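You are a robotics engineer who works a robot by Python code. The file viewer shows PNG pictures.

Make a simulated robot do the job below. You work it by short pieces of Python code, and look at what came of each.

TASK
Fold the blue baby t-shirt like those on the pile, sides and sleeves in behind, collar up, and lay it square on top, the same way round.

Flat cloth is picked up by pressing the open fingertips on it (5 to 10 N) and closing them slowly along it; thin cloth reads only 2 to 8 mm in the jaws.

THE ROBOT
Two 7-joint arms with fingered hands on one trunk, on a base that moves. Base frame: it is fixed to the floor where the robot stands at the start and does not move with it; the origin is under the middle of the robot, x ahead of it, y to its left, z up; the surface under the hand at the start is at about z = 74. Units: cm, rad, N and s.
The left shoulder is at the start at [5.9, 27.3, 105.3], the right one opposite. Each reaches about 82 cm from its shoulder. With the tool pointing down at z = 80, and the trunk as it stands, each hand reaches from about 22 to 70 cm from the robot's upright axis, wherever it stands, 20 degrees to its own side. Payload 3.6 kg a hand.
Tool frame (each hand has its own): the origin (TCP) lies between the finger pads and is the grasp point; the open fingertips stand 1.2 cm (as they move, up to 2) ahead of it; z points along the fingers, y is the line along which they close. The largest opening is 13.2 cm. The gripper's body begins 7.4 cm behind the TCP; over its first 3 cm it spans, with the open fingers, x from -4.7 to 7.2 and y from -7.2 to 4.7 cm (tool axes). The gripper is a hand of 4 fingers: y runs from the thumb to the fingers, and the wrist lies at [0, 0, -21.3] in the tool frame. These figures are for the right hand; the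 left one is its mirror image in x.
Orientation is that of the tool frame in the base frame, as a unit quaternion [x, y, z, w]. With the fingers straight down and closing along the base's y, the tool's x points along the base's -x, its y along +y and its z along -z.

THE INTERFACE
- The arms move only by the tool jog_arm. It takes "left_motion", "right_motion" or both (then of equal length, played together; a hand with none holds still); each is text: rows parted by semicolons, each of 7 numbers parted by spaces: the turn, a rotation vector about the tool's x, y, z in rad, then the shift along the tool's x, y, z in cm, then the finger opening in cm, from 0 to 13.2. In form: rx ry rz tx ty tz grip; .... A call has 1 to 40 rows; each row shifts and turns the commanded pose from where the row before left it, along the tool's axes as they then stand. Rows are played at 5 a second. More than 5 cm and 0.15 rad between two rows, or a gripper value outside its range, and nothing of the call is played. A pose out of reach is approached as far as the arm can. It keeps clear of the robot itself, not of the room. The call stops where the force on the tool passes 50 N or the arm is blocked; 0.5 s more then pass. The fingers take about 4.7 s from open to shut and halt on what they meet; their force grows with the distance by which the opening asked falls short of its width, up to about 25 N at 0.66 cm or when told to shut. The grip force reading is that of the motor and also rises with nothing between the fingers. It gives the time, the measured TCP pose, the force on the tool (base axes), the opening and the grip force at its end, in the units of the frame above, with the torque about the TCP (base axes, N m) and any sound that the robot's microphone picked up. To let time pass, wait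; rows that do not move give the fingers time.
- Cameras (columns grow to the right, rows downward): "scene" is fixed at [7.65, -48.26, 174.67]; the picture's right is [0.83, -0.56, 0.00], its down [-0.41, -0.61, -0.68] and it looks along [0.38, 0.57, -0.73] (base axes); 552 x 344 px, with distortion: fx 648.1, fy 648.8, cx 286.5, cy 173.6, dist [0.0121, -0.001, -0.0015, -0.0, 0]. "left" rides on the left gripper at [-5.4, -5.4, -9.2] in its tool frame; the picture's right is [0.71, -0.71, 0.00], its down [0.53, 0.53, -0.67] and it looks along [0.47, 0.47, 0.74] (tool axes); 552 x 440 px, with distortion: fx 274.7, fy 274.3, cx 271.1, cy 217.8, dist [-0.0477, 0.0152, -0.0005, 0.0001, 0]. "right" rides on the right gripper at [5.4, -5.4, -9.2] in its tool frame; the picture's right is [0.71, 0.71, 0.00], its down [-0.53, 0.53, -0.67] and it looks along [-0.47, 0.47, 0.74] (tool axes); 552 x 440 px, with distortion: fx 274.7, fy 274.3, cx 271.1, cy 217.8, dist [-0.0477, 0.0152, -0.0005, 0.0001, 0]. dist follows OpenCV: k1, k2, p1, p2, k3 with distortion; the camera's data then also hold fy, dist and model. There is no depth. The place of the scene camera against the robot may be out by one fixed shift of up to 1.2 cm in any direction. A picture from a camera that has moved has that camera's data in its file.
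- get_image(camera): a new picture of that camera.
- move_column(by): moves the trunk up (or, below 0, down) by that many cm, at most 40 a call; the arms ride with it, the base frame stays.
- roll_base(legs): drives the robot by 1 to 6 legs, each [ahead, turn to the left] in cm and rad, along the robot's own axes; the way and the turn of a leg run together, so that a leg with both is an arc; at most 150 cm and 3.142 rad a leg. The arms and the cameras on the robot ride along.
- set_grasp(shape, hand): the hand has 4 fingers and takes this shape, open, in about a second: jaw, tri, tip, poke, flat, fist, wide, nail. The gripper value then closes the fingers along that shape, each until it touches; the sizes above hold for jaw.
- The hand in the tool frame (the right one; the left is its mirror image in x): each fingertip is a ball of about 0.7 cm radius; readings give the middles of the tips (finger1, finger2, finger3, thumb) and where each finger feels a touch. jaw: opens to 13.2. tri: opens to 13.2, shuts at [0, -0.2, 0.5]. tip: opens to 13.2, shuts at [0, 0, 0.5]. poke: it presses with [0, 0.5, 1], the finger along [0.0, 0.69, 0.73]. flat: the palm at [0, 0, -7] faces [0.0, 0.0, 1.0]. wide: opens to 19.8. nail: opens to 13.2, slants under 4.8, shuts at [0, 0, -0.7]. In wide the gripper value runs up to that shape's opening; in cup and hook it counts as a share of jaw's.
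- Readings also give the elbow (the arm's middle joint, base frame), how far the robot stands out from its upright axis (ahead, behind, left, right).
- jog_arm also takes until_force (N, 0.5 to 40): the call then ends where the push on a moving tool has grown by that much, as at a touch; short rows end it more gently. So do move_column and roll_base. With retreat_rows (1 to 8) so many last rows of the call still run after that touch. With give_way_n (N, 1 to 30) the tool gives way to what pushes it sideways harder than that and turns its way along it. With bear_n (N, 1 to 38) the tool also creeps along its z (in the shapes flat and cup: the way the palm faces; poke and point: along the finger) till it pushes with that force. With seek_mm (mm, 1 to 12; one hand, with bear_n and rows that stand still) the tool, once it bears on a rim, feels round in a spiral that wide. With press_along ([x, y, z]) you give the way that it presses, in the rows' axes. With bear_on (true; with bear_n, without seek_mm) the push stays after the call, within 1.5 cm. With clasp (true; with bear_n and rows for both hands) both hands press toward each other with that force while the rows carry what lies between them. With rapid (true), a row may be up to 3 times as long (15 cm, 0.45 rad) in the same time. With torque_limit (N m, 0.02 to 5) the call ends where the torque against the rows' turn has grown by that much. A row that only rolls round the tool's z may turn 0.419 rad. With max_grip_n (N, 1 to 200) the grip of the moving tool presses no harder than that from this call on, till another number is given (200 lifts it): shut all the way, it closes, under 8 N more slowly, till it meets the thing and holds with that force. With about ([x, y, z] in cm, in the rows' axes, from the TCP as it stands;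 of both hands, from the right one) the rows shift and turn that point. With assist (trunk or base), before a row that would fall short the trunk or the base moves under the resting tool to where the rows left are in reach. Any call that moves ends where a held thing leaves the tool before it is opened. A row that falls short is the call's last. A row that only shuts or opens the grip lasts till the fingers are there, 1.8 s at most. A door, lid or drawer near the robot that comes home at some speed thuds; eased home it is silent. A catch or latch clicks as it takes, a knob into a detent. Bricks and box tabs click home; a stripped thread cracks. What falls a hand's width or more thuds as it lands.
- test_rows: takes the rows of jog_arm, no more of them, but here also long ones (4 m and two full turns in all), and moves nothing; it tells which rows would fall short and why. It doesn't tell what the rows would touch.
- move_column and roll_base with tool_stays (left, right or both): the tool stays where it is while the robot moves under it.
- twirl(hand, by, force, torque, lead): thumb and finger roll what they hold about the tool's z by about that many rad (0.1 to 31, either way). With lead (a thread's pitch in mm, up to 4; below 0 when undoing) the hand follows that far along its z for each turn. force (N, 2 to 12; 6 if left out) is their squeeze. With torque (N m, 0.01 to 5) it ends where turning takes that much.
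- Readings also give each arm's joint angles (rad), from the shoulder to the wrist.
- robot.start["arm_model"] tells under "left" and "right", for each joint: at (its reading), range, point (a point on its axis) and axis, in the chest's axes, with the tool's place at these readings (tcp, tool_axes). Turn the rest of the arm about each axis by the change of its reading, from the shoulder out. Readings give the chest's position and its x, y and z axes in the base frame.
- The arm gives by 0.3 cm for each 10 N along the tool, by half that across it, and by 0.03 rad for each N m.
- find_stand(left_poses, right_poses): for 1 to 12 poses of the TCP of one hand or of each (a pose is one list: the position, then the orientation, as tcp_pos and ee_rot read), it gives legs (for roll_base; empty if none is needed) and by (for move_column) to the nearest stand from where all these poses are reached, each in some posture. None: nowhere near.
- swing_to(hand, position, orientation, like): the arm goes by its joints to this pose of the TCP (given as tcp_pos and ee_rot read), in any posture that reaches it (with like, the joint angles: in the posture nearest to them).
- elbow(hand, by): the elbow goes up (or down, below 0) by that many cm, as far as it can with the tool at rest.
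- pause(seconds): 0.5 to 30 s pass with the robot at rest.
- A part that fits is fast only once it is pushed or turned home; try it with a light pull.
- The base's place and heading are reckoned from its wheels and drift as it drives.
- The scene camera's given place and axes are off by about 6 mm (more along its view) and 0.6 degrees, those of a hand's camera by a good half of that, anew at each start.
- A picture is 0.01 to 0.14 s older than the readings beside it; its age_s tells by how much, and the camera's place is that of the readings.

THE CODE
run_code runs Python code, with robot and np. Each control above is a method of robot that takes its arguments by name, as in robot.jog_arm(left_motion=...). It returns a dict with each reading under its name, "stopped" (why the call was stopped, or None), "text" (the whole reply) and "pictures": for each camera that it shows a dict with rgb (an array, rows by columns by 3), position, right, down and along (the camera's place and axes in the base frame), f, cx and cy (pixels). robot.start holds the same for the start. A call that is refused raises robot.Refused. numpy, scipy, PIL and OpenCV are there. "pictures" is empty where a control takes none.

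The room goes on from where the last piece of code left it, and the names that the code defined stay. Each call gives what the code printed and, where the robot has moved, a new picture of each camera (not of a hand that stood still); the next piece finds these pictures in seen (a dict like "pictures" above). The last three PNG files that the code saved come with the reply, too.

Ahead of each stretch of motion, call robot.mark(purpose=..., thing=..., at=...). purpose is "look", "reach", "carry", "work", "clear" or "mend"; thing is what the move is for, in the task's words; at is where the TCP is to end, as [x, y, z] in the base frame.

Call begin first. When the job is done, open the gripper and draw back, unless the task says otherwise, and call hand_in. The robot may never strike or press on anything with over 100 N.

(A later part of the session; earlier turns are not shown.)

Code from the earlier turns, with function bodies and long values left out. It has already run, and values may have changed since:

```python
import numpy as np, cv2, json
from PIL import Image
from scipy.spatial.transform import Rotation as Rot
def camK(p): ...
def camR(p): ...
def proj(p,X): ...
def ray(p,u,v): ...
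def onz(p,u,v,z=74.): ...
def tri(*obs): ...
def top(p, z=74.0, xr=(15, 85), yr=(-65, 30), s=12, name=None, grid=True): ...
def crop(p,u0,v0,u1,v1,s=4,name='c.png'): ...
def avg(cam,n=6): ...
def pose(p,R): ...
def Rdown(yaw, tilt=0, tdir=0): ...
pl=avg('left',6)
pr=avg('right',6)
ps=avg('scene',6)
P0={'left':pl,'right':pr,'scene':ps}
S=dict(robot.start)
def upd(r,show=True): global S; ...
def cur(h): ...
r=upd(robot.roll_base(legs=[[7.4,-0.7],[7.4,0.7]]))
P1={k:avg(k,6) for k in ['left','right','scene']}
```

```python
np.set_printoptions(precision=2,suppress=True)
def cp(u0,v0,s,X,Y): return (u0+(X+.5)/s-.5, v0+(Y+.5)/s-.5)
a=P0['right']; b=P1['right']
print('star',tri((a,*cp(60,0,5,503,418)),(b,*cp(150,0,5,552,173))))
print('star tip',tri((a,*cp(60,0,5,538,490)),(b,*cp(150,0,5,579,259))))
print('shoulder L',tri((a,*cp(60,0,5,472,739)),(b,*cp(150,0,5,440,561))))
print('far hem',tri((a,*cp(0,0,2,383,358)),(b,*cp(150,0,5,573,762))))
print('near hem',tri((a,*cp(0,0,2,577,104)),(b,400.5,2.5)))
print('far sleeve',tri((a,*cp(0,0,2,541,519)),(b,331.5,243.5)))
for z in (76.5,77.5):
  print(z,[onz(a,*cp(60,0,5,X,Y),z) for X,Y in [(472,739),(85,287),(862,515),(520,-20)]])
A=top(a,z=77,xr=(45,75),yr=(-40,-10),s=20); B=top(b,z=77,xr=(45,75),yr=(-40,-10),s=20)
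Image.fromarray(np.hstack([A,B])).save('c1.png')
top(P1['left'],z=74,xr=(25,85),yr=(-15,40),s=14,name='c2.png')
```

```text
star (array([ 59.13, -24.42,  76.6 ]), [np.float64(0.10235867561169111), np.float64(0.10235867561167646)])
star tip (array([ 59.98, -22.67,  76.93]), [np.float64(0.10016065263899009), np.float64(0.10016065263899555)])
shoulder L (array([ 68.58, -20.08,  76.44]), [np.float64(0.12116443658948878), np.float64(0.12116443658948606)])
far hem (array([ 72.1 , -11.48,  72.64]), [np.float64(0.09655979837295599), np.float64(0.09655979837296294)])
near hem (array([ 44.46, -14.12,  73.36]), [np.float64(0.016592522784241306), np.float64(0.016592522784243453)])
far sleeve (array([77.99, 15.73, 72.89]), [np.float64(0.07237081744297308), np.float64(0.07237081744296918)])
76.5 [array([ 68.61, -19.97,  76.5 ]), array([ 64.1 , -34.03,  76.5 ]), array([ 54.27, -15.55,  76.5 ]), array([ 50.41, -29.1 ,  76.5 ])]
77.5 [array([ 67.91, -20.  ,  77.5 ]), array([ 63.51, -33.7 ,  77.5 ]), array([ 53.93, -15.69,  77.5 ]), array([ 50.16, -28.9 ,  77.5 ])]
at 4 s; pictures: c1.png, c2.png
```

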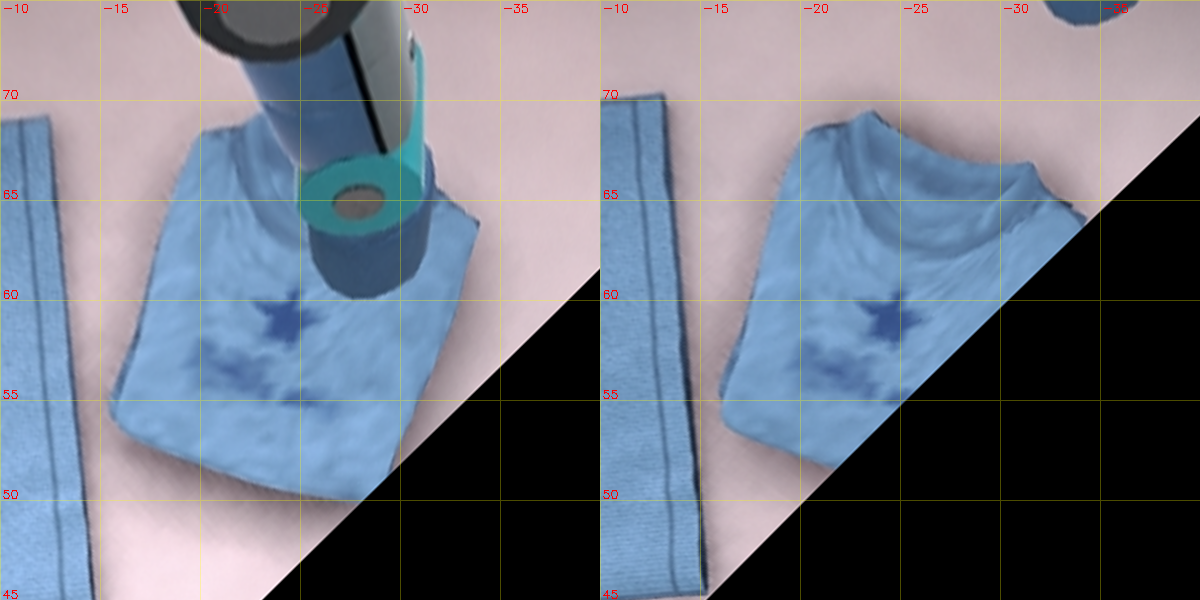

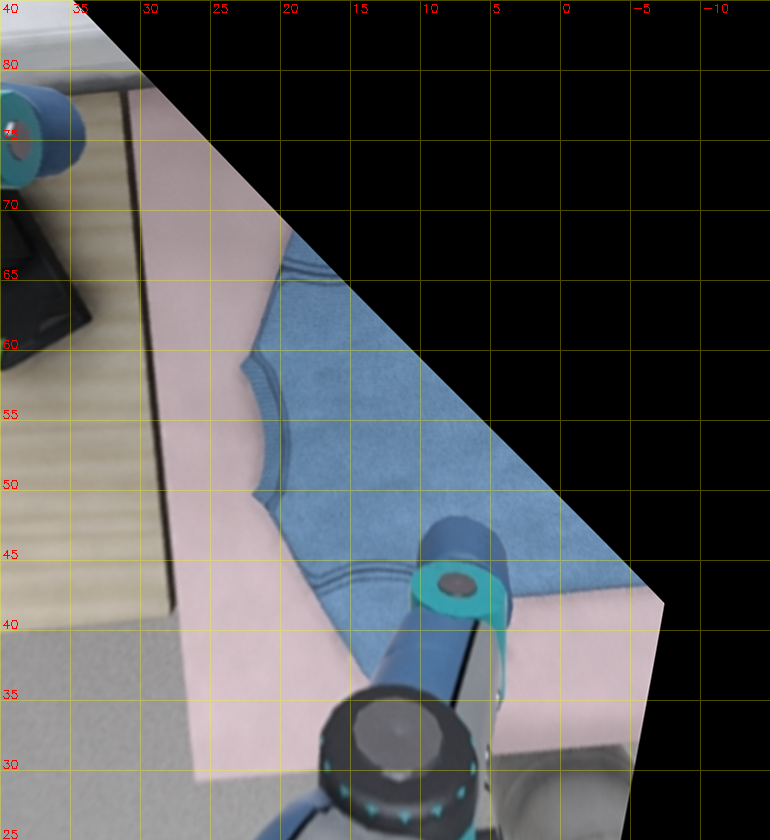

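```python
crop(P1['scene'],300,0,552,260,4,'c1.png')
crop(P0['right'],130,190,360,350,4,'c2.png')
crop(P1['right'],130,150,360,350,4,'c3.png')
```

```text
at 4 s; pictures: c1.png, c2.png, c3.png
```

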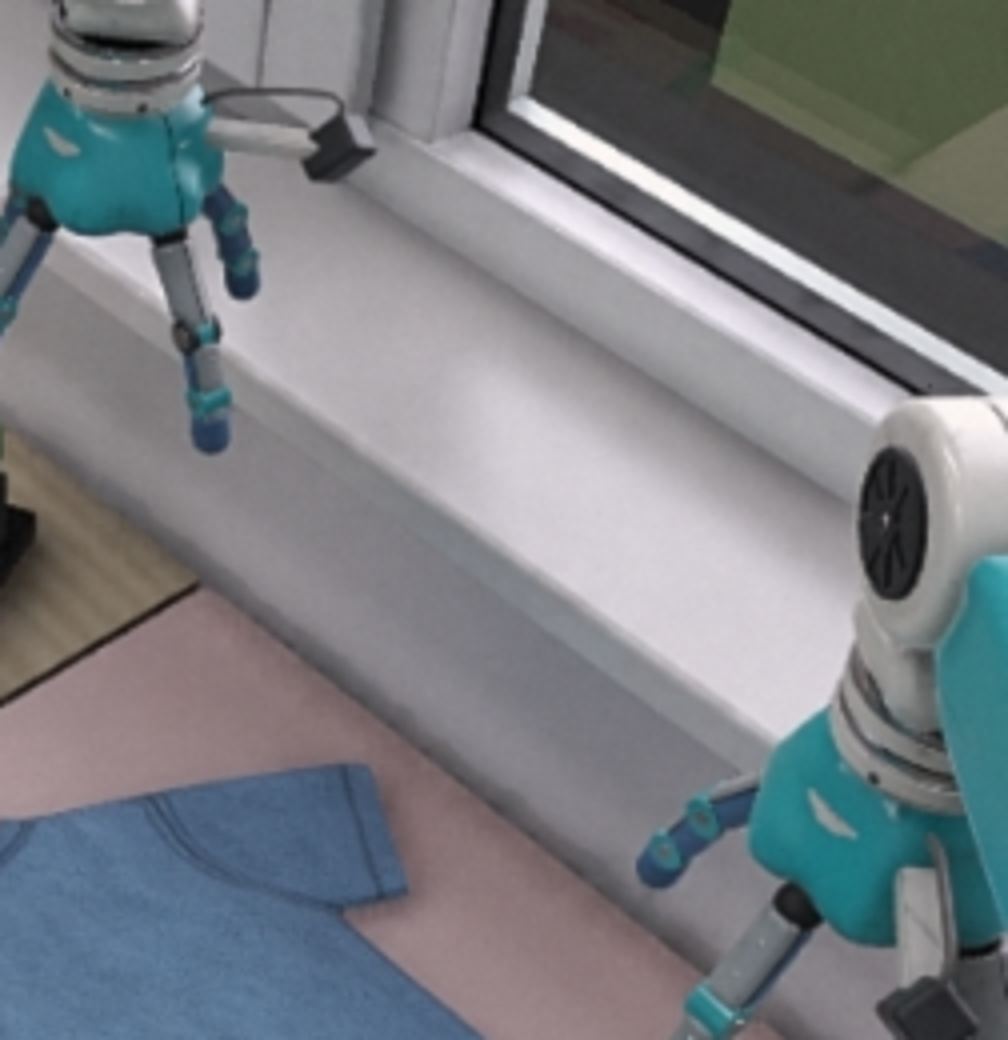

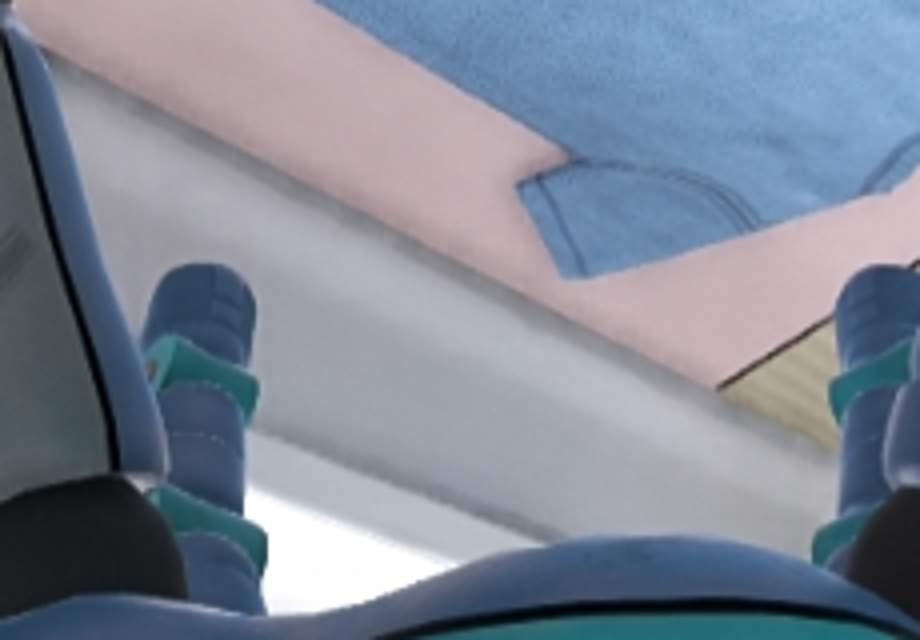

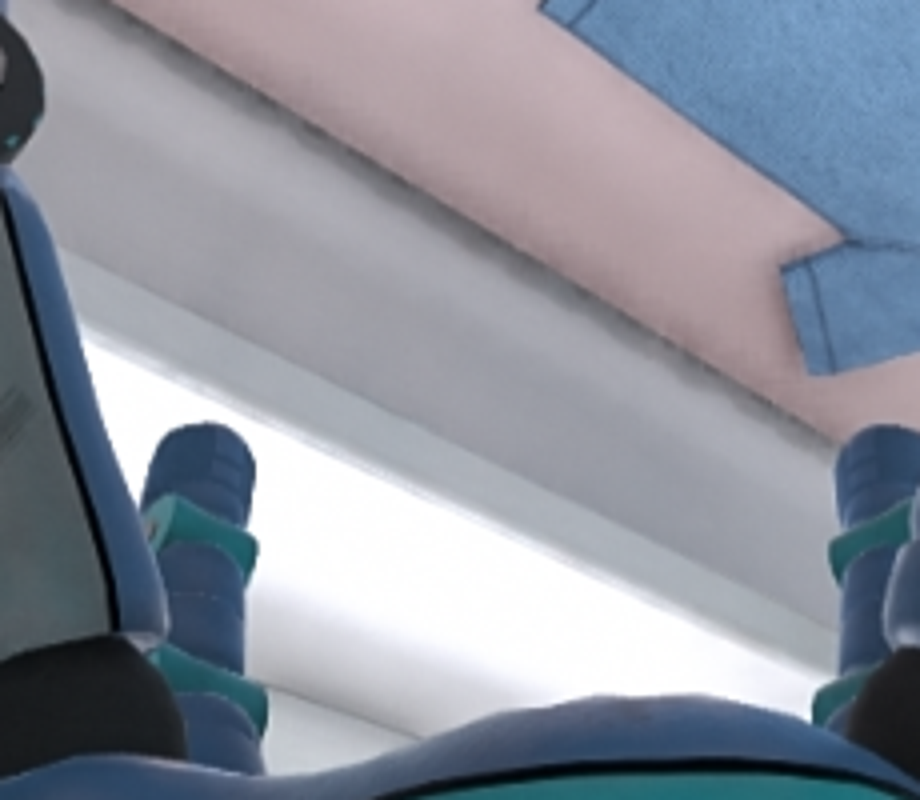

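```python
th=np.radians(5.4); n=np.array([np.cos(th),np.sin(th),0])
def line2(p,u,v,off=(0,0,0)):
    o=np.array(p['position'])+off; r=ray(p,u,v); return np.array([o@n,o[2]]),np.array([r@n,r[2]])
def inter(L):
    A=np.zeros((2,2));b=np.zeros(2)
    for o,r in L:
        r=r/np.linalg.norm(r); M=np.eye(2)-np.outer(r,r);A+=M;b+=M@o
    return np.linalg.solve(A,b)
so=np.array([1.6,1.2,0])
print('sill top',inter([line2(P0['right'],*cp(130,190,4,350,525)),line2(P1['right'],*cp(130,150,4,450,512))]),inter([line2(P1['scene'],*cp(300,0,4,560,590),so),line2(P1['right'],*cp(130,150,4,450,512))]))
print('sill bot',inter([line2(P0['right'],*cp(130,190,4,400,485)),line2(P1['right'],*cp(130,150,4,450,445))]),inter([line2(P1['scene'],*cp(300,0,4,560,640),so),line2(P1['right'],*cp(130,150,4,450,445))]))
print('table edge',inter([line2(P0['right'],*cp(130,190,4,400,235)),line2(P1['right'],*cp(130,150,4,450,213))]),inter([line2(P1['scene'],*cp(300,0,4,500,812),so),line2(P1['right'],*cp(130,150,4,450,213))]))
print('sleeve pinch',np.array([73.4,12.2,0])@n)
AM=robot.start['arm_model']
def chest():
    return np.array(S['chest position'],float), np.array(S['chest axes'],float).T
def fk(h,q,ch=None):
    m=AM[h]; R=np.eye(3); t=np.zeros(3); pts=[]
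    for i in range(7):
        a=np.array(m['axis'][i]);a=a/np.linalg.norm(a); p=np.array(m['point'][i])
        pts.append(R@p+t)
        Ri=Rot.from_rotvec(a*(q[i]-m['at'][i])).as_matrix()
        t=R@(p-Ri@p)+t; R=R@Ri
    cp_,cR=ch or chest()
    return cR@(R@np.array(m['tcp'])+t)+cp_, cR@R@np.array(m['tool_axes']).T, [cR@p+cp_ for p in pts]
for h in ['left','right']:
    p,R,pts=fk(h,S[h+'_joint angles']); print(p,cur(h)[0],np.linalg.norm(R-cur(h)[1]),pts[3])
```

```text
sill top [79.35 93.05] [73.91 97.66]
sill bot [78.84 90.61] [72.9  96.27]
table edge [82.5  72.72] [94.95 55.06]
sleeve pinch 74.22236962435196
[ 61.76  20.78 106.28] [ 61.88  20.79 106.15] 0.002910164485424944 [ 39.87  39.13 121.99]
[ 59.74 -21.67 107.61] [ 59.82 -21.63 107.4 ] 0.0032706780684855154 [ 42.63 -44.22 123.36]
at 4 s; pictures: none, as the robot has not moved
```

```python
crop(P1['left'],0,0,200,400,3,'c1.png')
top(P1['left'],z=93,xr=(60,90),yr=(0,60),s=14,name='c2.png')
top(P1['right'],z=93,xr=(60,90),yr=(-40,20),s=14,name='c3.png')
```

```text
at 4 s; pictures: c1.png, c2.png, c3.png
```

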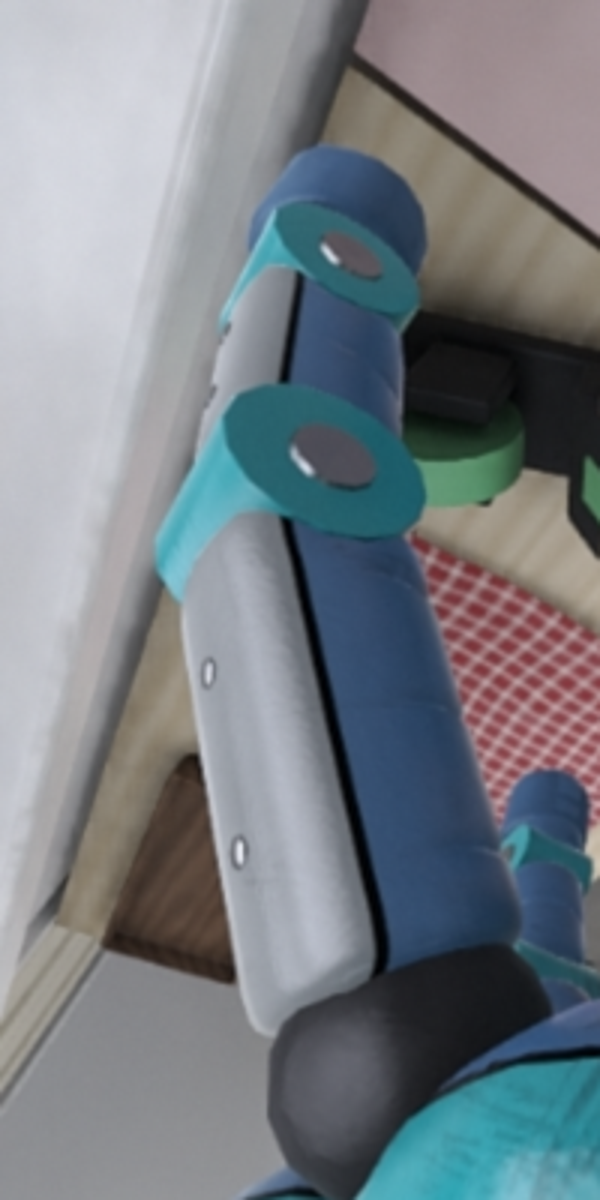

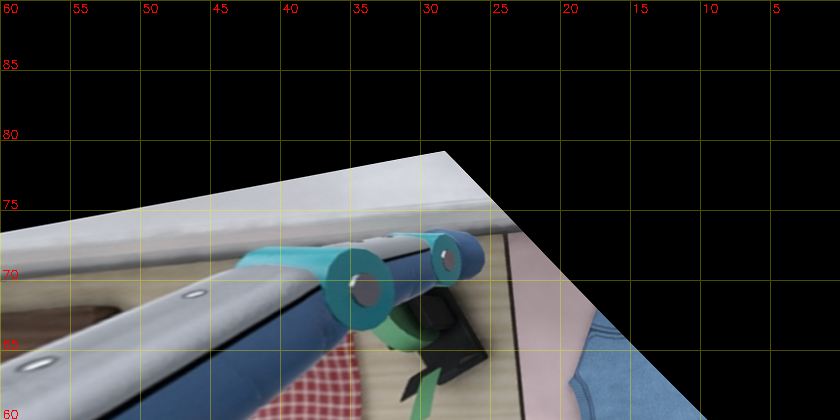

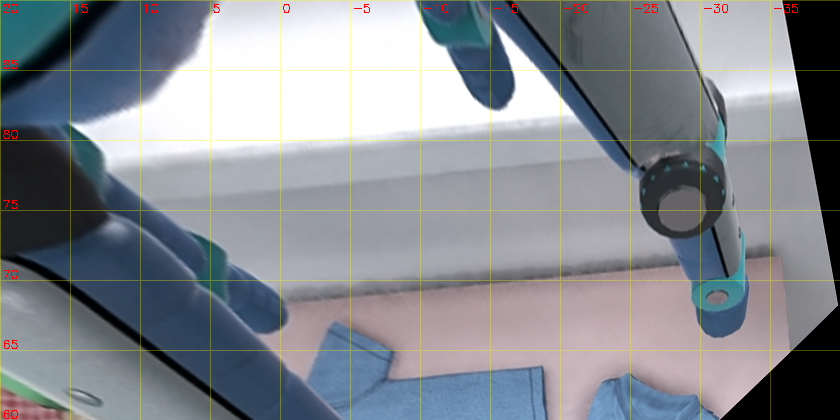

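```python
from scipy.spatial.transform import Slerp
from scipy.interpolate import CubicSpline, PchipInterpolator
def rows_from(h,poses,start=None):
    p0,R0=start or cur(h); out=[]
    for p,R,g in poses:
        rv=Rot.from_matrix(R0.T@R).as_rotvec(); t=R0.T@(np.array(p)-p0)
        out.append('%.4f %.4f %.4f %.3f %.3f %.3f %.2f'%(*rv,*t,g)); p0,R0=np.array(p),R
    return '; '.join(out)
def path(h,wps,N,g0=None,ts=None,ease=True,start=None):
    # wps: list of (p,R,g); smooth curve from the present pose
    p0,R0=start or cur(h); g0=S[h+'_opening'] if g0 is None else g0
    Ps=np.array([p0]+[w[0] for w in wps],float); Rs=Rot.from_matrix([R0]+[w[1] for w in wps]); G=[min(g0,13.2)]+[w[2] for w in wps]
    if ts is None:
        d=np.r_[0,np.cumsum(np.linalg.norm(np.diff(Ps,axis=0),axis=1)+1e-3)]; ts=d/d[-1]
    s=np.arange(1,N+1)/N
    if ease: s=0.35*s+0.65*(0.5-0.5*np.cos(np.pi*s))
    s=np.clip(s,0,1)
    pp=PchipInterpolator(ts,Ps)(s); RR=Slerp(ts,Rs)(s).as_matrix(); gg=np.clip(np.interp(s,ts,G),0,13.2)
    return [(pp[i],RR[i],gg[i]) for i in range(N)]
def go(L=None,R=None,test=False,show=True,**kw):
    a={}
    if L is not None: a['left_motion']=L if isinstance(L,str) else rows_from('left',L)
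    if R is not None: a['right_motion']=R if isinstance(R,str) else rows_from('right',R)
    if test: 
        r=robot.test_rows(**a); print(r['text']); return r
    return upd(robot.jog_arm(**a,**kw),show)
TH=np.radians(5.7); ev=np.array([np.cos(TH),np.sin(TH),0]); eu=np.array([-np.sin(TH),np.cos(TH),0]); ez=np.array([0,0,1.])
O=np.array([58.0,-13.0,0])
def W(u,v,z): return O+u*eu+v*ev+z*ez
def UV(p): d=np.array(p)-O; return np.array([d@eu,d@ev,p[2]])
R0=Rdown(TH+np.pi/2)
pL=W(23.3,-17.3,80); pR=W(3.2,-11.9,80); print(pL,pR)
L=path('left',[(pL,R0,3.0)],19); R_=path('right',[(pR,R0,3.0)],19)
go(L,R_,test=True)
for dv,t in [(-4.5,0),(-4.5,0.2)]:
    Rt=Rdown(TH+np.pi/2,t,TH+np.pi)
    go([(pL,R0,3),(pL-5*ez,R0,3),(pL-4*ez+dv*ev,Rt,0)],[(pR,R0,3),(pR-5*ez,R0,3),(pR-4*ez+dv*ev,R0,0)],test=True)
```

```text
[38.47  8.47 80.  ] [ 45.84 -11.    80.  ]
left hand would fall short: row 18 (row 18: joint 3, 4 at its end (1 is at the shoulder); short by 1.2 cm and 0.0 rad; the last pose is in reach with the trunk moved by 5.0 cm; with assist the robot looks for a place from which the rows are in reach)
left fingertips at the last pose, as now bent (base frame): [[45.6, 9.2, 79.6], [37.6, 15.7, 79.6], [31.0, 7.7, 79.6], [39.0, 1.2, 79.6]]
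right fingertips at the last pose, as now bent (base frame): [[38.6, -11.7, 79.7], [45.0, -3.8, 79.7], [52.9, -10.3, 79.7], [46.5, -18.3, 79.7]]
left hand would fall short: row 1, 2, 3 (row 1: joint 4 at its end (1 is at the shoulder); short by 3.1 cm and 0.017 rad; the last pose is in reach with the trunk moved by 10.0 cm; with assist the robot looks for a place from which the rows are in reach)
left fingertips at the last pose, as now bent (base frame): [[41.1, 8.7, 75.6], [33.1, 15.3, 75.6], [26.6, 7.3, 75.6], [34.6, 0.8, 75.6]]
right fingertips at the last pose, as now bent (base frame): [[34.1, -12.1, 75.6], [40.6, -4.3, 75.6], [48.4, -10.7, 75.6], [42.0, -18.7, 75.6]]
left hand would fall short: row 1, 2 (row 1: joint 4 at its end (1 is at the shoulder); short by 3.1 cm and 0.017 rad; another posture of the arm reaches the last pose; with assist the robot looks for a place from which the rows are in reach)
left fingertips at the last pose, as now bent (base frame): [[40.9, 8.7, 74.2], [33.0, 15.3, 75.6], [26.6, 7.3, 77.0], [34.5, 0.7, 75.6]]
right fingertips at the last pose, as now bent (base frame): [[34.1, -12.1, 75.6], [40.6, -4.3, 75.6], [48.4, -10.7, 75.6], [42.0, -18.7, 75.6]]
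at 4 s; pictures: scene
```

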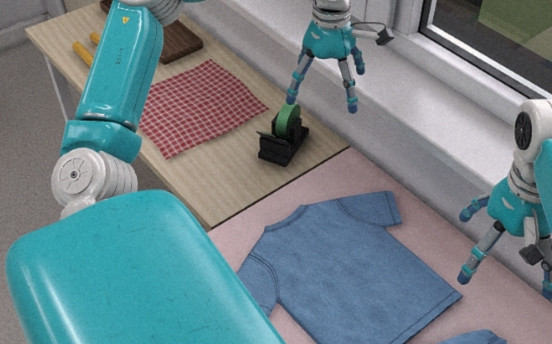

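```python
robot.mark(purpose='reach',thing='blue baby t-shirt: near sleeve and hem corner',at=list(map(float,pL)))
r=upd(robot.move_column(by=10,tool_stays='both')); print(S['chest position'],S['chest axes'],S['left_joint angles'],S['right_joint angles'])
L=path('left',[(pL,R0,3.0)],19); R_=path('right',[(pR,R0,3.0)],19)
go(L,R_,test=True)
go([(pL,R0,3),(pL-5*ez,R0,3),(pL-4*ez-4.5*ev,R0,0)],[(pR,R0,3),(pR-5*ez,R0,3),(pR-4*ez-4.5*ev,R0,0)],test=True)
```

```text
stopped: None clock 6.6
left [61.82, 20.77, 106.01] q [0.004, 1.0, -0.004, 0.002] F [-0.1, 0.4, -0.2] open 13.19 gf 0.1
right [59.78, -21.66, 107.32] q [0.004, 1.0, -0.005, 0.0] F [-0.1, -0.1, -0.1] open 13.19 gf 0.0
[14.79, -5.67, 112.49] [[0.9992, -0.0078, -0.0382], [0.0078, 1.0, 0.0], [0.0382, -0.0003, 0.9993]] [1.979, 1.175, -1.714, 1.674, -1.11, 1.464, -0.761] [2.012, 0.93, -1.606, 1.653, 2.056, -1.492, -0.504]
every row is in reach
left fingertips at the last pose, as now bent (base frame): [[45.7, 9.2, 79.8], [37.7, 15.8, 79.8], [31.1, 7.8, 79.8], [39.1, 1.2, 79.8]]
right fingertips at the last pose, as now bent (base frame): [[38.6, -11.6, 79.7], [45.1, -3.8, 79.7], [52.9, -10.2, 79.7], [46.5, -18.2, 79.7]]
every row is in reach
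left fingertips at the last pose, as now bent (base frame): [[41.2, 8.8, 75.8], [33.2, 15.4, 75.7], [26.6, 7.4, 75.7], [34.6, 0.8, 75.7]]
right fingertips at the last pose, as now bent (base frame): [[34.1, -12.1, 75.7], [40.6, -4.2, 75.7], [48.5, -10.6, 75.7], [42.0, -18.6, 75.7]]
at 7 s; pictures: scene
```

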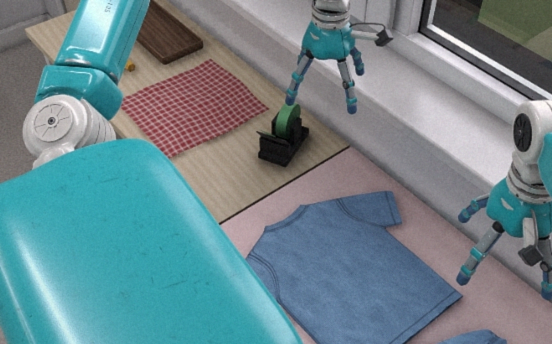

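```python
r=go(L,R_)
print(S['left_fingertips'],S['right_fingertips'])
def look(z=74,xr=(25,80),yr=(-25,30),s=12,name='top.png',pics=None,cams=('left','right')):
    pics=pics or {c:avg(c,3) for c in cams}
    Image.fromarray(np.hstack([top(pics[c],z,xr,yr,s) for c in cams])).save(name); return pics
P2=look(xr=(28,60),yr=(-20,25),s=14)
```

```text
stopped: None clock 11.4
left [38.42, 8.54, 80.22] q [-0.046, 0.999, 0.001, -0.001] F [0.4, -0.1, 0.0] open 2.93 gf 0.1
right [45.74, -10.95, 80.3] q [-0.048, 0.999, -0.001, 0.002] F [0.1, 0.0, -0.2] open 2.96 gf 0.0
[[-2.13, 0.02, 0.47], [-0.01, 2.14, 0.54], [2.13, 0.0, 0.53], [-0.04, -2.2, 0.55]] [[2.1, -0.02, 0.47], [0.01, 2.09, 0.44], [-2.14, 0.02, 0.49], [0.09, -2.21, 0.53]]
at 11 s; pictures: scene, right, left, top.png
```

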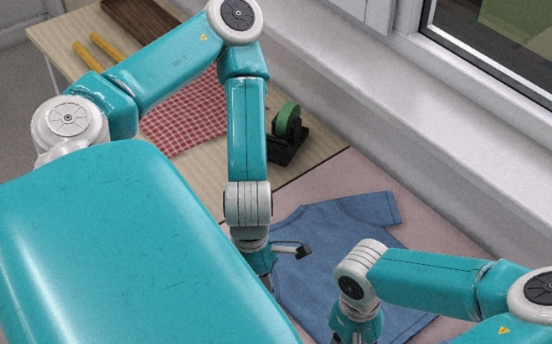

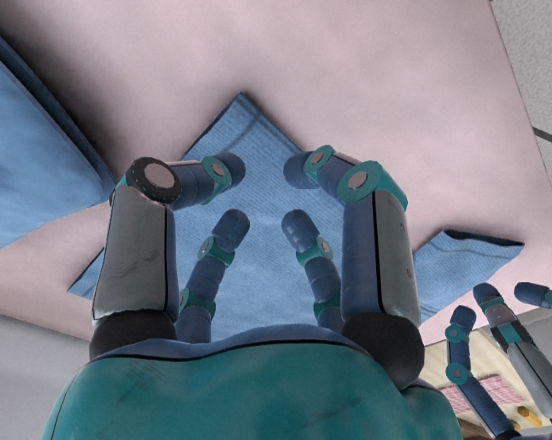

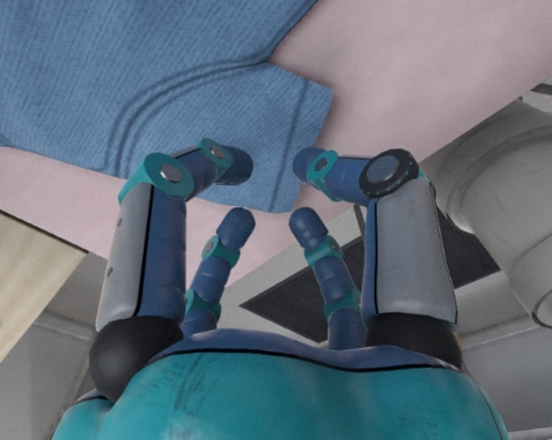

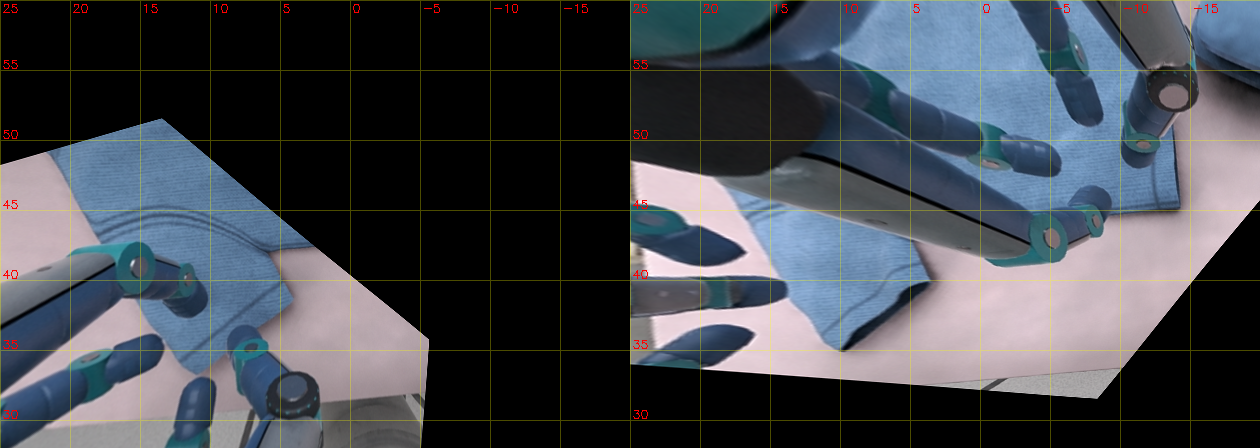

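```python
print('hem near',tri((P2['right'],241,91.5),(P0['right'],288,51.5),(P1['right'],400.5,2.5)))
print('hem far',tri((P2['right'],67,291),(P0['right'],191.3,178.7),(P1['right'],264.2,152)))
print('sleeve low',tri((P2['right'],443,229),(P1['right'],493,82.5)), tri((P2['right'],443,229),(P2['left'],332,91)))
print('sleeve up',tri((P2['right'],524,243),(P1['right'],545,90)))
print('armpit',tri((P2['left'],266,63),(P1['right'],474,105)))
for z in (74,74.5,75): print(z,[UV(onz(P2['left'],u,v,z)) for u,v in [(332,91),(285,212),(266,63)]],UV(onz(P2['right'],241,91.5,z)))
crop(P2['right'],400,200,552,330,6,'c1.png')
```

```text
hem near (array([ 44.66, -14.43,  74.74]), [np.float64(0.23369122538879492), np.float64(0.3247074137729067), np.float64(0.1386374236849535)])
hem far (array([ 71.11, -11.96,  74.55]), [np.float64(0.1849522757388697), np.float64(0.331819898880367), np.float64(0.3241973263575392)])
sleeve low (array([39.67,  3.75, 73.94]), [np.float64(0.19172867798750226), np.float64(0.19172867798748475)]) (array([39.23,  3.94, 73.97]), [np.float64(0.6358278597973545), np.float64(0.6358278597973509)])
sleeve up (array([34.37, 10.77, 73.54]), [np.float64(0.29989009236361214), np.float64(0.29989009236362546)])
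armpit (array([42.03,  6.19, 72.72]), [np.float64(0.35607171158478146), np.float64(0.35607171158477813)])
74 [array([ 18.93, -17.63,  74.  ]), array([ 26.63, -22.08,  74.  ]), array([ 20.45, -14.16,  74.  ])] [  0.01 -12.96  74.  ]
74.5 [array([ 18.9 , -17.44,  74.5 ]), array([ 26.34, -21.75,  74.5 ]), array([ 20.37, -14.09,  74.5 ])] [ -0.06 -13.1   74.5 ]
75 [array([ 18.86, -17.26,  75.  ]), array([ 26.06, -21.43,  75.  ]), array([ 20.28, -14.02,  75.  ])] [ -0.13 -13.25  75.  ]
at 11 s; pictures: c1.png
```

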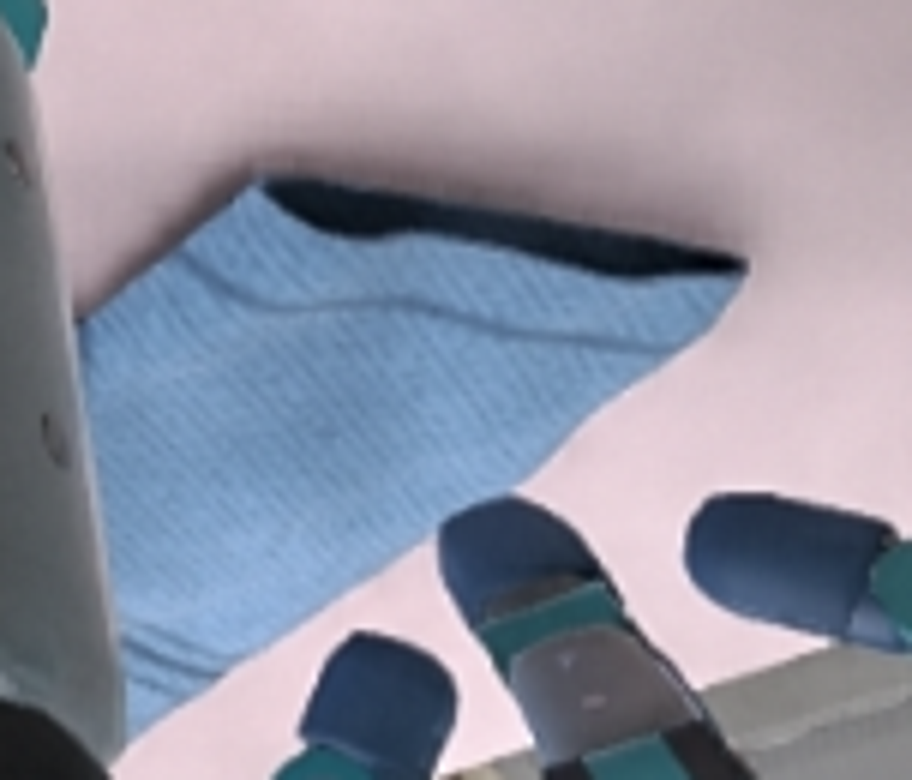

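```python
pL=W(23.7,-17.3,76.2); pR=W(3.2,-11.6,76.2)
robot.mark(purpose='reach',thing='blue baby t-shirt: near sleeve and hem corner',at=list(map(float,W(23.7,-17.3,75))))
r=go(path('left',[(pL,R0,3.0)],4,g0=3.0),path('right',[(pR,R0,3.0)],4,g0=3.0))
still=lambda n,g:'; '.join(['0 0 0 0 0 0 %.2f'%g]*n)
r=go(still(6,3.0),still(6,3.0),bear_n=6); print(r['text'])
```

```text
stopped: None clock 12.6
left [38.42, 8.83, 76.25] q [-0.051, 0.999, -0.002, 0.001] F [0.1, 0.1, -0.1] open 2.93 gf 0.1
right [46.18, -10.95, 76.13] q [-0.048, 0.999, 0.002, -0.002] F [0.0, -0.1, 0.2] open 2.96 gf 0.0
stopped: None clock 14.3
left [38.4, 8.82, 75.56] q [-0.05, 0.999, -0.003, 0.001] F [-0.7, 0.2, 5.3] open 3.0 gf 0.1
right [46.17, -10.95, 75.44] q [-0.049, 0.999, 0.001, 0.0] F [0.8, -0.2, 5.7] open 3.06 gf 0.1
clock: 14.3
left_tcp_pos: [38.4, 8.82, 75.56]
left_ee_rot: [-0.05, 0.999, -0.003, 0.001]
left_contact_force: [-0.7, 0.2, 5.3]
left_mean force: [-0.2, 0.13, 2.82]
left_ft_torque: [-0.02, 0.01, 0.0]
left_opening: 3.0
left_gripper_force: 0.1
left_shape: jaw
left_fingertips: [[-2.13, 0.02, 0.47], [-0.01, 2.14, 0.54], [2.13, 0.0, 0.53], [-0.04, -2.2, 0.55]]
left_joint angles: [1.501, 0.663, -1.991, 2.334, -2.133, 1.054, 0.656]
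left_elbow: [48.9, 30.91, 112.5]
right_tcp_pos: [46.17, -10.95, 75.44]
right_ee_rot: [-0.049, 0.999, 0.001, 0.0]
right_contact_force: [0.8, -0.2, 5.7]
right_mean force: [0.44, -0.17, 2.74]
right_ft_torque: [-0.08, -0.05, 0.02]
right_opening: 3.06
right_gripper_force: 0.1
right_shape: jaw
right_fingertips: [[2.1, -0.02, 0.47], [0.01, 2.09, 0.44], [-2.14, 0.02, 0.49], [0.02, -2.05, 0.51]]
right_joint angles: [1.614, 0.41, -1.909, 1.904, 1.374, -0.96, 0.187]
right_elbow: [49.9, -34.09, 113.81]
left joints allow a turn about the tool's z of: [2.967, -3.142]
right joints allow a turn about the tool's z of: [3.491, -3.142]
trunk travel left (down, up): [-40.2, 27.4]
robot x, y, heading: [13.77, -5.55, -0.002]
stands out: [42.0, 25.0, 44.0, 36.0]
chest position: [14.73, -5.7, 112.42]
chest axes: [[0.9993, -0.0078, -0.0377], [0.0078, 1.0, 0.0001], [0.0377, -0.0004, 0.9993]]
at 14 s; pictures: scene, right, left
```

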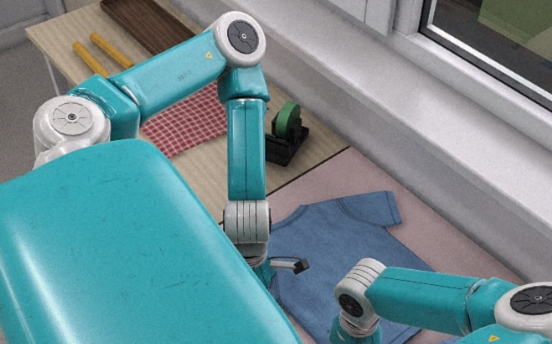

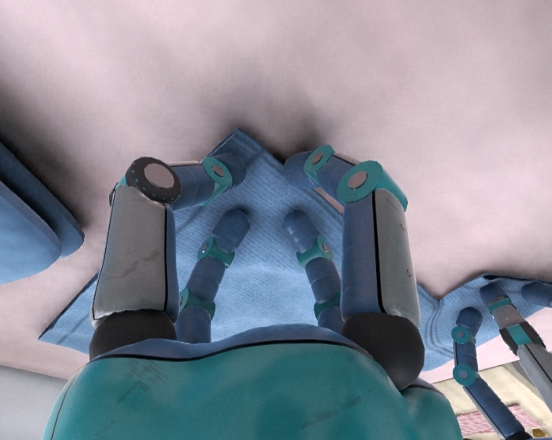

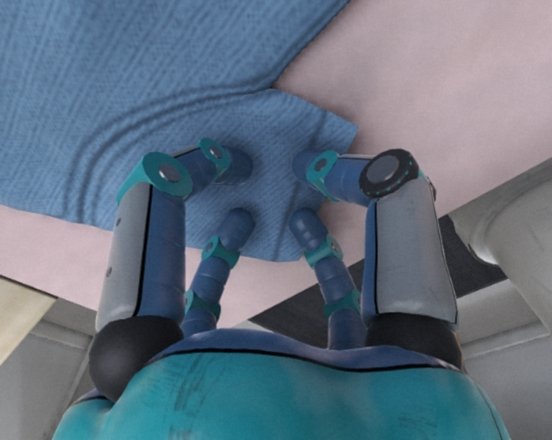

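```python
robot.mark(purpose='work',thing='blue baby t-shirt: pinch the near side',at=S['left_tcp_pos'])
def closing(g0,n=10,hold=2): return '; '.join('0 0 0 0 0 0 %.2f'%g for g in list(np.linspace(g0,0,n+1)[1:])+[0]*hold)
r=go(closing(3.0),closing(3.0),bear_n=6); print(r['text'])
```

```text
stopped: None clock 21.2
left [38.42, 8.79, 75.31] q [-0.051, 0.999, -0.003, 0.003] F [0.8, -0.3, 6.0] open 1.2 gf 24.5
right [46.14, -10.9, 75.14] q [-0.049, 0.999, 0.002, -0.002] F [-0.3, -0.4, 5.9] open 1.08 gf 24.5
clock: 21.2
left_tcp_pos: [38.42, 8.79, 75.31]
left_ee_rot: [-0.051, 0.999, -0.003, 0.003]
left_contact_force: [0.8, -0.3, 6.0]
left_mean force: [0.17, 0.0, 6.17]
left_ft_torque: [0.02, 0.01, -0.01]
left_opening: 1.2
left_gripper_force: 24.5
left_shape: jaw
left_fingertips: [[-0.75, -0.07, 0.31], [0.0, 0.85, 0.32], [0.77, -0.02, 0.14], [0.0, -0.65, 0.17]]
left_joint angles: [1.492, 0.66, -1.991, 2.33, -2.143, 1.058, 0.656]
left_elbow: [48.91, 31.0, 112.2]
right_tcp_pos: [46.14, -10.9, 75.14]
right_ee_rot: [-0.049, 0.999, 0.002, -0.002]
right_contact_force: [-0.3, -0.4, 5.9]
right_mean force: [-0.43, 0.23, 6.26]
right_ft_torque: [0.0, 0.01, 0.01]
right_opening: 1.08
right_gripper_force: 24.5
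right_shape: jaw
right_fingertips: [[0.73, 0.06, 0.26], [-0.01, 0.56, 0.29], [-0.45, -0.01, 0.12], [-0.03, -0.64, 0.25]]
right_joint angles: [1.606, 0.407, -1.909, 1.895, 1.372, -0.958, 0.18]
right_elbow: [49.8, -34.11, 113.49]
left joints allow a turn about the tool's z of: [2.793, -3.142]
right joints allow a turn about the tool's z of: [3.491, -3.142]
trunk travel left (down, up): [-40.2, 27.4]
robot x, y, heading: [13.77, -5.55, -0.002]
stands out: [42.0, 25.0, 44.0, 36.0]
chest position: [14.73, -5.71, 112.42]
chest axes: [[0.9993, -0.0078, -0.0378], [0.0079, 1.0, 0.0001], [0.0378, -0.0004, 0.9993]]
at 21 s; pictures: scene, right, left
```

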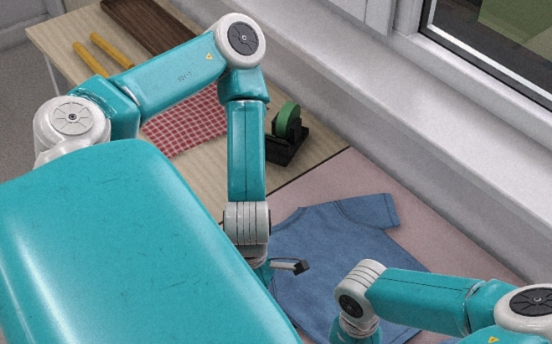

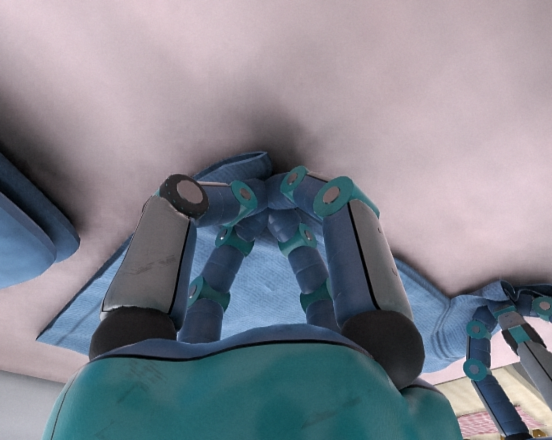

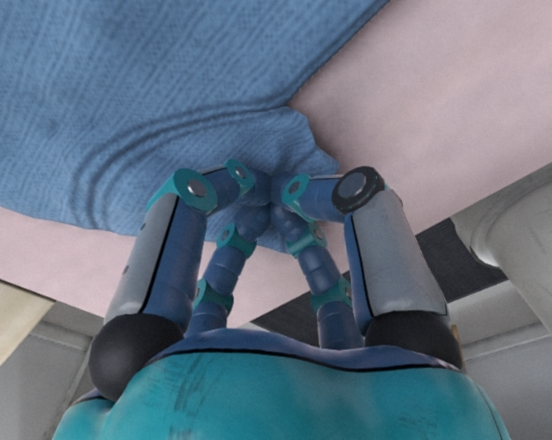

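```python
pL=W(23.7,-21.3,76.8); pR=W(3.2,-15.6,76.8)
robot.mark(purpose='work',thing='blue baby t-shirt: draw it out from under the sill',at=list(map(float,pL)))
r=go(path('left',[(W(23.7,-17.9,76.5),R0,0),(pL,R0,0)],8,g0=0),path('right',[(W(3.2,-12.2,76.5),R0,0),(pR,R0,0)],8,g0=0))
P3=look(xr=(28,80),yr=(-20,28),s=11,cams=('left','right','scene'))
```

```text
stopped: None clock 23.2
left [34.45, 8.51, 76.58] q [-0.052, 0.999, 0.0, -0.003] F [0.6, -0.1, 0.3] open 1.2 gf 25.1
right [42.15, -11.41, 76.55] q [-0.052, 0.999, 0.001, 0.001] F [0.2, 0.0, -0.1] open 1.08 gf 25.1
at 23 s; pictures: scene, right, left, top.png
```

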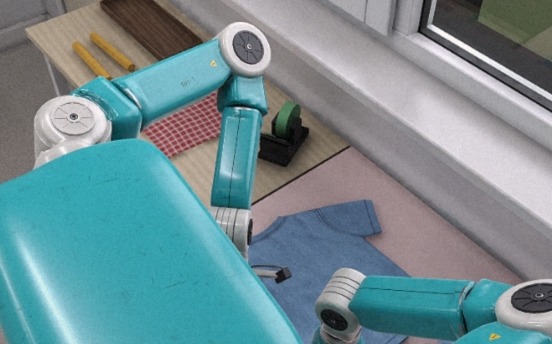

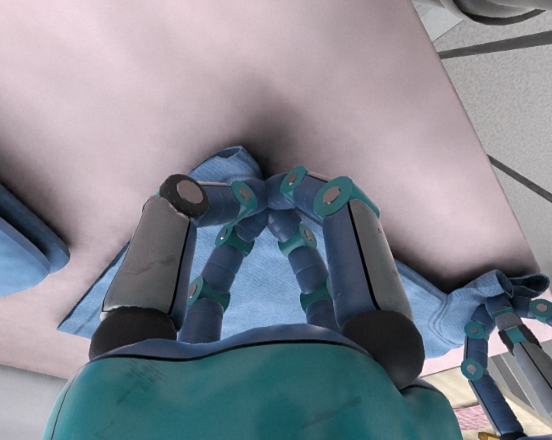

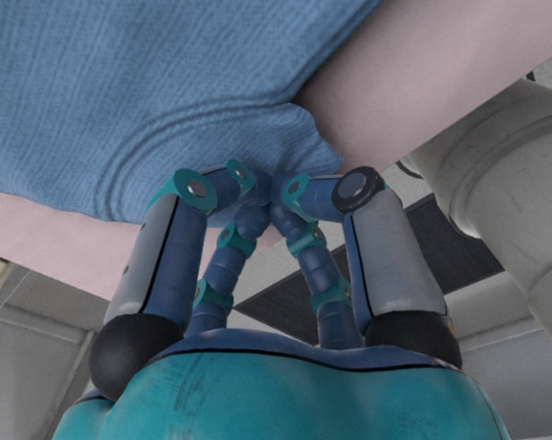

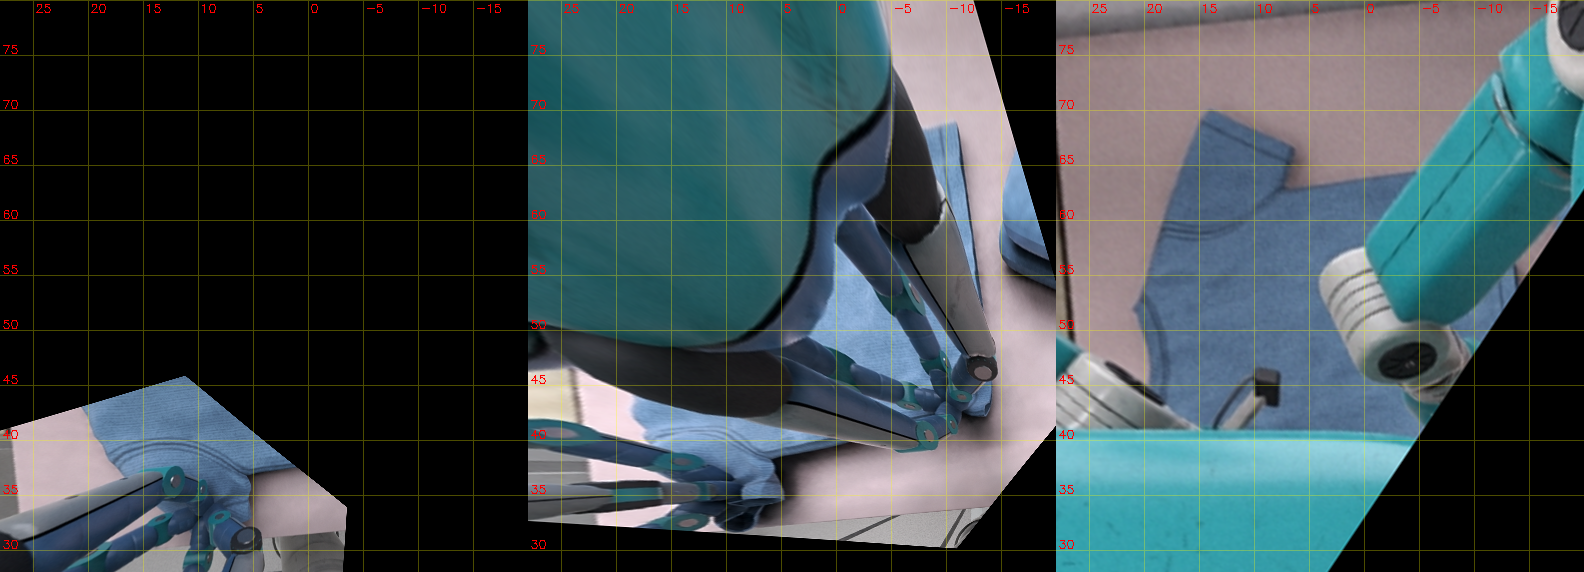

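```python
SO=np.array([1.7,1.3,0])
def sc(p): q=dict(p); q['position']=np.array(p['position'])+SO; return q
def bluemask(im):
    im=im.astype(float); return ((im[...,2]-im[...,0]>18)&(im[...,2]-im[...,1]>14))
def topuv(p,z=74.,ur=(-8,42),vr=(-28,24),s=16,name=None,grid=True):
    H=int((vr[1]-vr[0])*s); Wd=int((ur[1]-ur[0])*s)
    vs=vr[1]-(np.arange(H)+.5)/s; us=ur[1]-(np.arange(Wd)+.5)/s
    VV,UU=np.meshgrid(vs,us,indexing='ij')
    X=O+UU.reshape(-1,1)*eu+VV.reshape(-1,1)*ev+z*ez
    uv=proj(p,X).astype(np.float32)
    im=cv2.remap(np.ascontiguousarray(p['rgb']),uv[:,0].reshape(H,Wd),uv[:,1].reshape(H,Wd),cv2.INTER_CUBIC)
    if grid:
        ov=im.copy()
        for x in range(int(np.ceil(vr[0]/5)*5),int(vr[1])+1,5):
            r=int((vr[1]-x)*s); cv2.line(ov,(0,r),(Wd,r),(255,255,0),1)
        for y in range(int(np.ceil(ur[0]/5)*5),int(ur[1])+1,5):
            c=int((ur[1]-y)*s); cv2.line(ov,(c,0),(c,H),(255,255,0),1)
        im=cv2.addWeighted(ov,.3,im,.7,0)
        for x in range(int(np.ceil(vr[0]/5)*5),int(vr[1])+1,5): cv2.putText(im,str(x),(2,int((vr[1]-x)*s)-2),0,.4,(255,0,0),1)
        for y in range(int(np.ceil(ur[0]/5)*5),int(ur[1])+1,5): cv2.putText(im,str(y),(int((ur[1]-y)*s)+2,12),0,.4,(255,0,0),1)
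    if name: Image.fromarray(im).save(name)
    return im
Image.fromarray(np.hstack([topuv(sc(P1['scene']),s=14),topuv(sc(P3['scene']),s=14)])).save('c1.png')
print(UV(onz(P3['right'],58,329,74.4)),UV(onz(P2['right'],67,291,74.4)))
```

```text
[ 0.93  9.7  74.4 ] [-0.16 13.85 74.4 ]
at 23 s; pictures: c1.png
```

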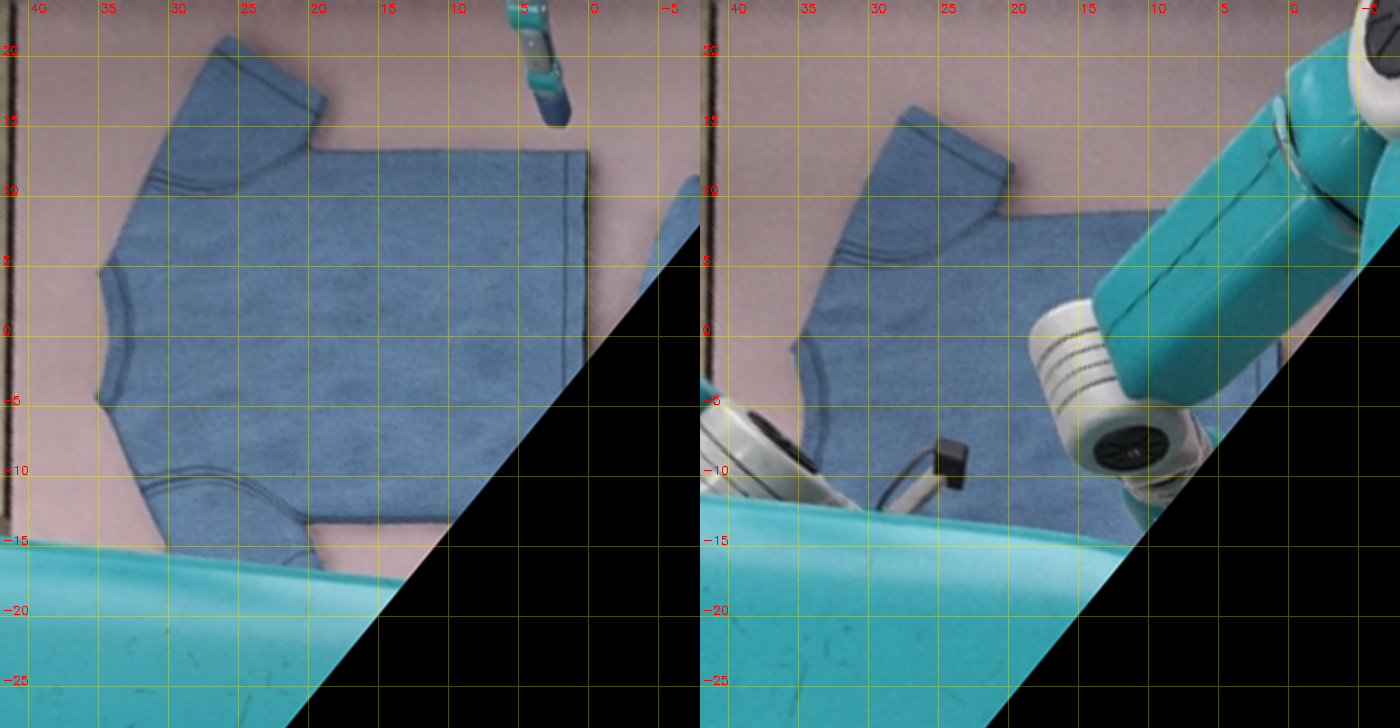

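```python
def setframe(o,th):
    global O,TH,eu,ev
    O=np.array([o[0],o[1],0.]); TH=th; ev=np.array([np.cos(TH),np.sin(TH),0]); eu=np.array([-np.sin(TH),np.cos(TH),0])
setframe(W(0.45,-4.05,0),TH+np.radians(2.2))
print(O,np.degrees(TH),UV(cur('left')[0]),UV(cur('right')[0]))
def arc(h,u1,v1,z1,zap,Rend,N,g=0):
    p0,Rs=cur(h); u0,v0,z0=UV(p0); out=[]
    sl=Slerp([0,1],Rot.from_matrix([Rs,Rend]))
    for i in range(1,N+1):
        s=i/N; s=0.5*s+0.5*(0.5-0.5*np.cos(np.pi*s)); a=np.pi*s
        f=0.6*(1-np.cos(a))/2+0.4*s
        z=z0+(z1-z0)*f+(zap-(z0+z1)/2)*np.sin(a)
        out.append((W(u0+(u1-u0)*f,v0+(v1-v0)*f,z),sl([s]).as_matrix()[0],g))
    return out
Re=Rdown(TH+np.pi/2,np.radians(30),TH+np.pi)
L=arc('left',23.9,1.2,77.3,82.6,Re,16); R_=arc('right',3.2,-3.5,77.0,79.0,Re,16)
t=go(L,R_,test=True)
if 'every row' in t['text']:
    robot.mark(purpose='work',thing='blue baby t-shirt: fold the near side and sleeve in',at=list(map(float,L[-1][0])))
    r=go(L,R_)
    P4={c:avg(c,3) for c in ['left','right','scene']}
    Image.fromarray(np.hstack([topuv(q,74.6,(-5,40),(-18,24),12) for q in (P4['left'],P4['right'],sc(P4['scene']))])).save('c1.png')
```

```text
[ 53.93 -12.95   0.  ] 7.9 [ 23.94 -16.34  76.58] [  3.15 -11.45  76.55]
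every row is in reach
left fingertips at the last pose, as now bent (base frame): [[52.4, 10.9, 76.7], [51.6, 11.6, 77.1], [51.1, 10.7, 77.5], [51.8, 10.1, 77.2]]
right fingertips at the last pose, as now bent (base frame): [[49.3, -10.4, 77.0], [49.8, -9.7, 76.7], [50.3, -10.2, 76.7], [50.0, -10.9, 76.8]]
stopped: None clock 27.0
left [51.84, 10.84, 77.31] q [-0.067, 0.964, -0.015, -0.256] F [1.8, -0.8, 1.3] open 1.16 gf 25.0
right [50.03, -10.26, 76.97] q [-0.065, 0.963, -0.018, -0.261] F [0.0, 0.7, -0.1] open 1.06 gf 25.1
at 27 s; pictures: scene, right, left, c1.png
```

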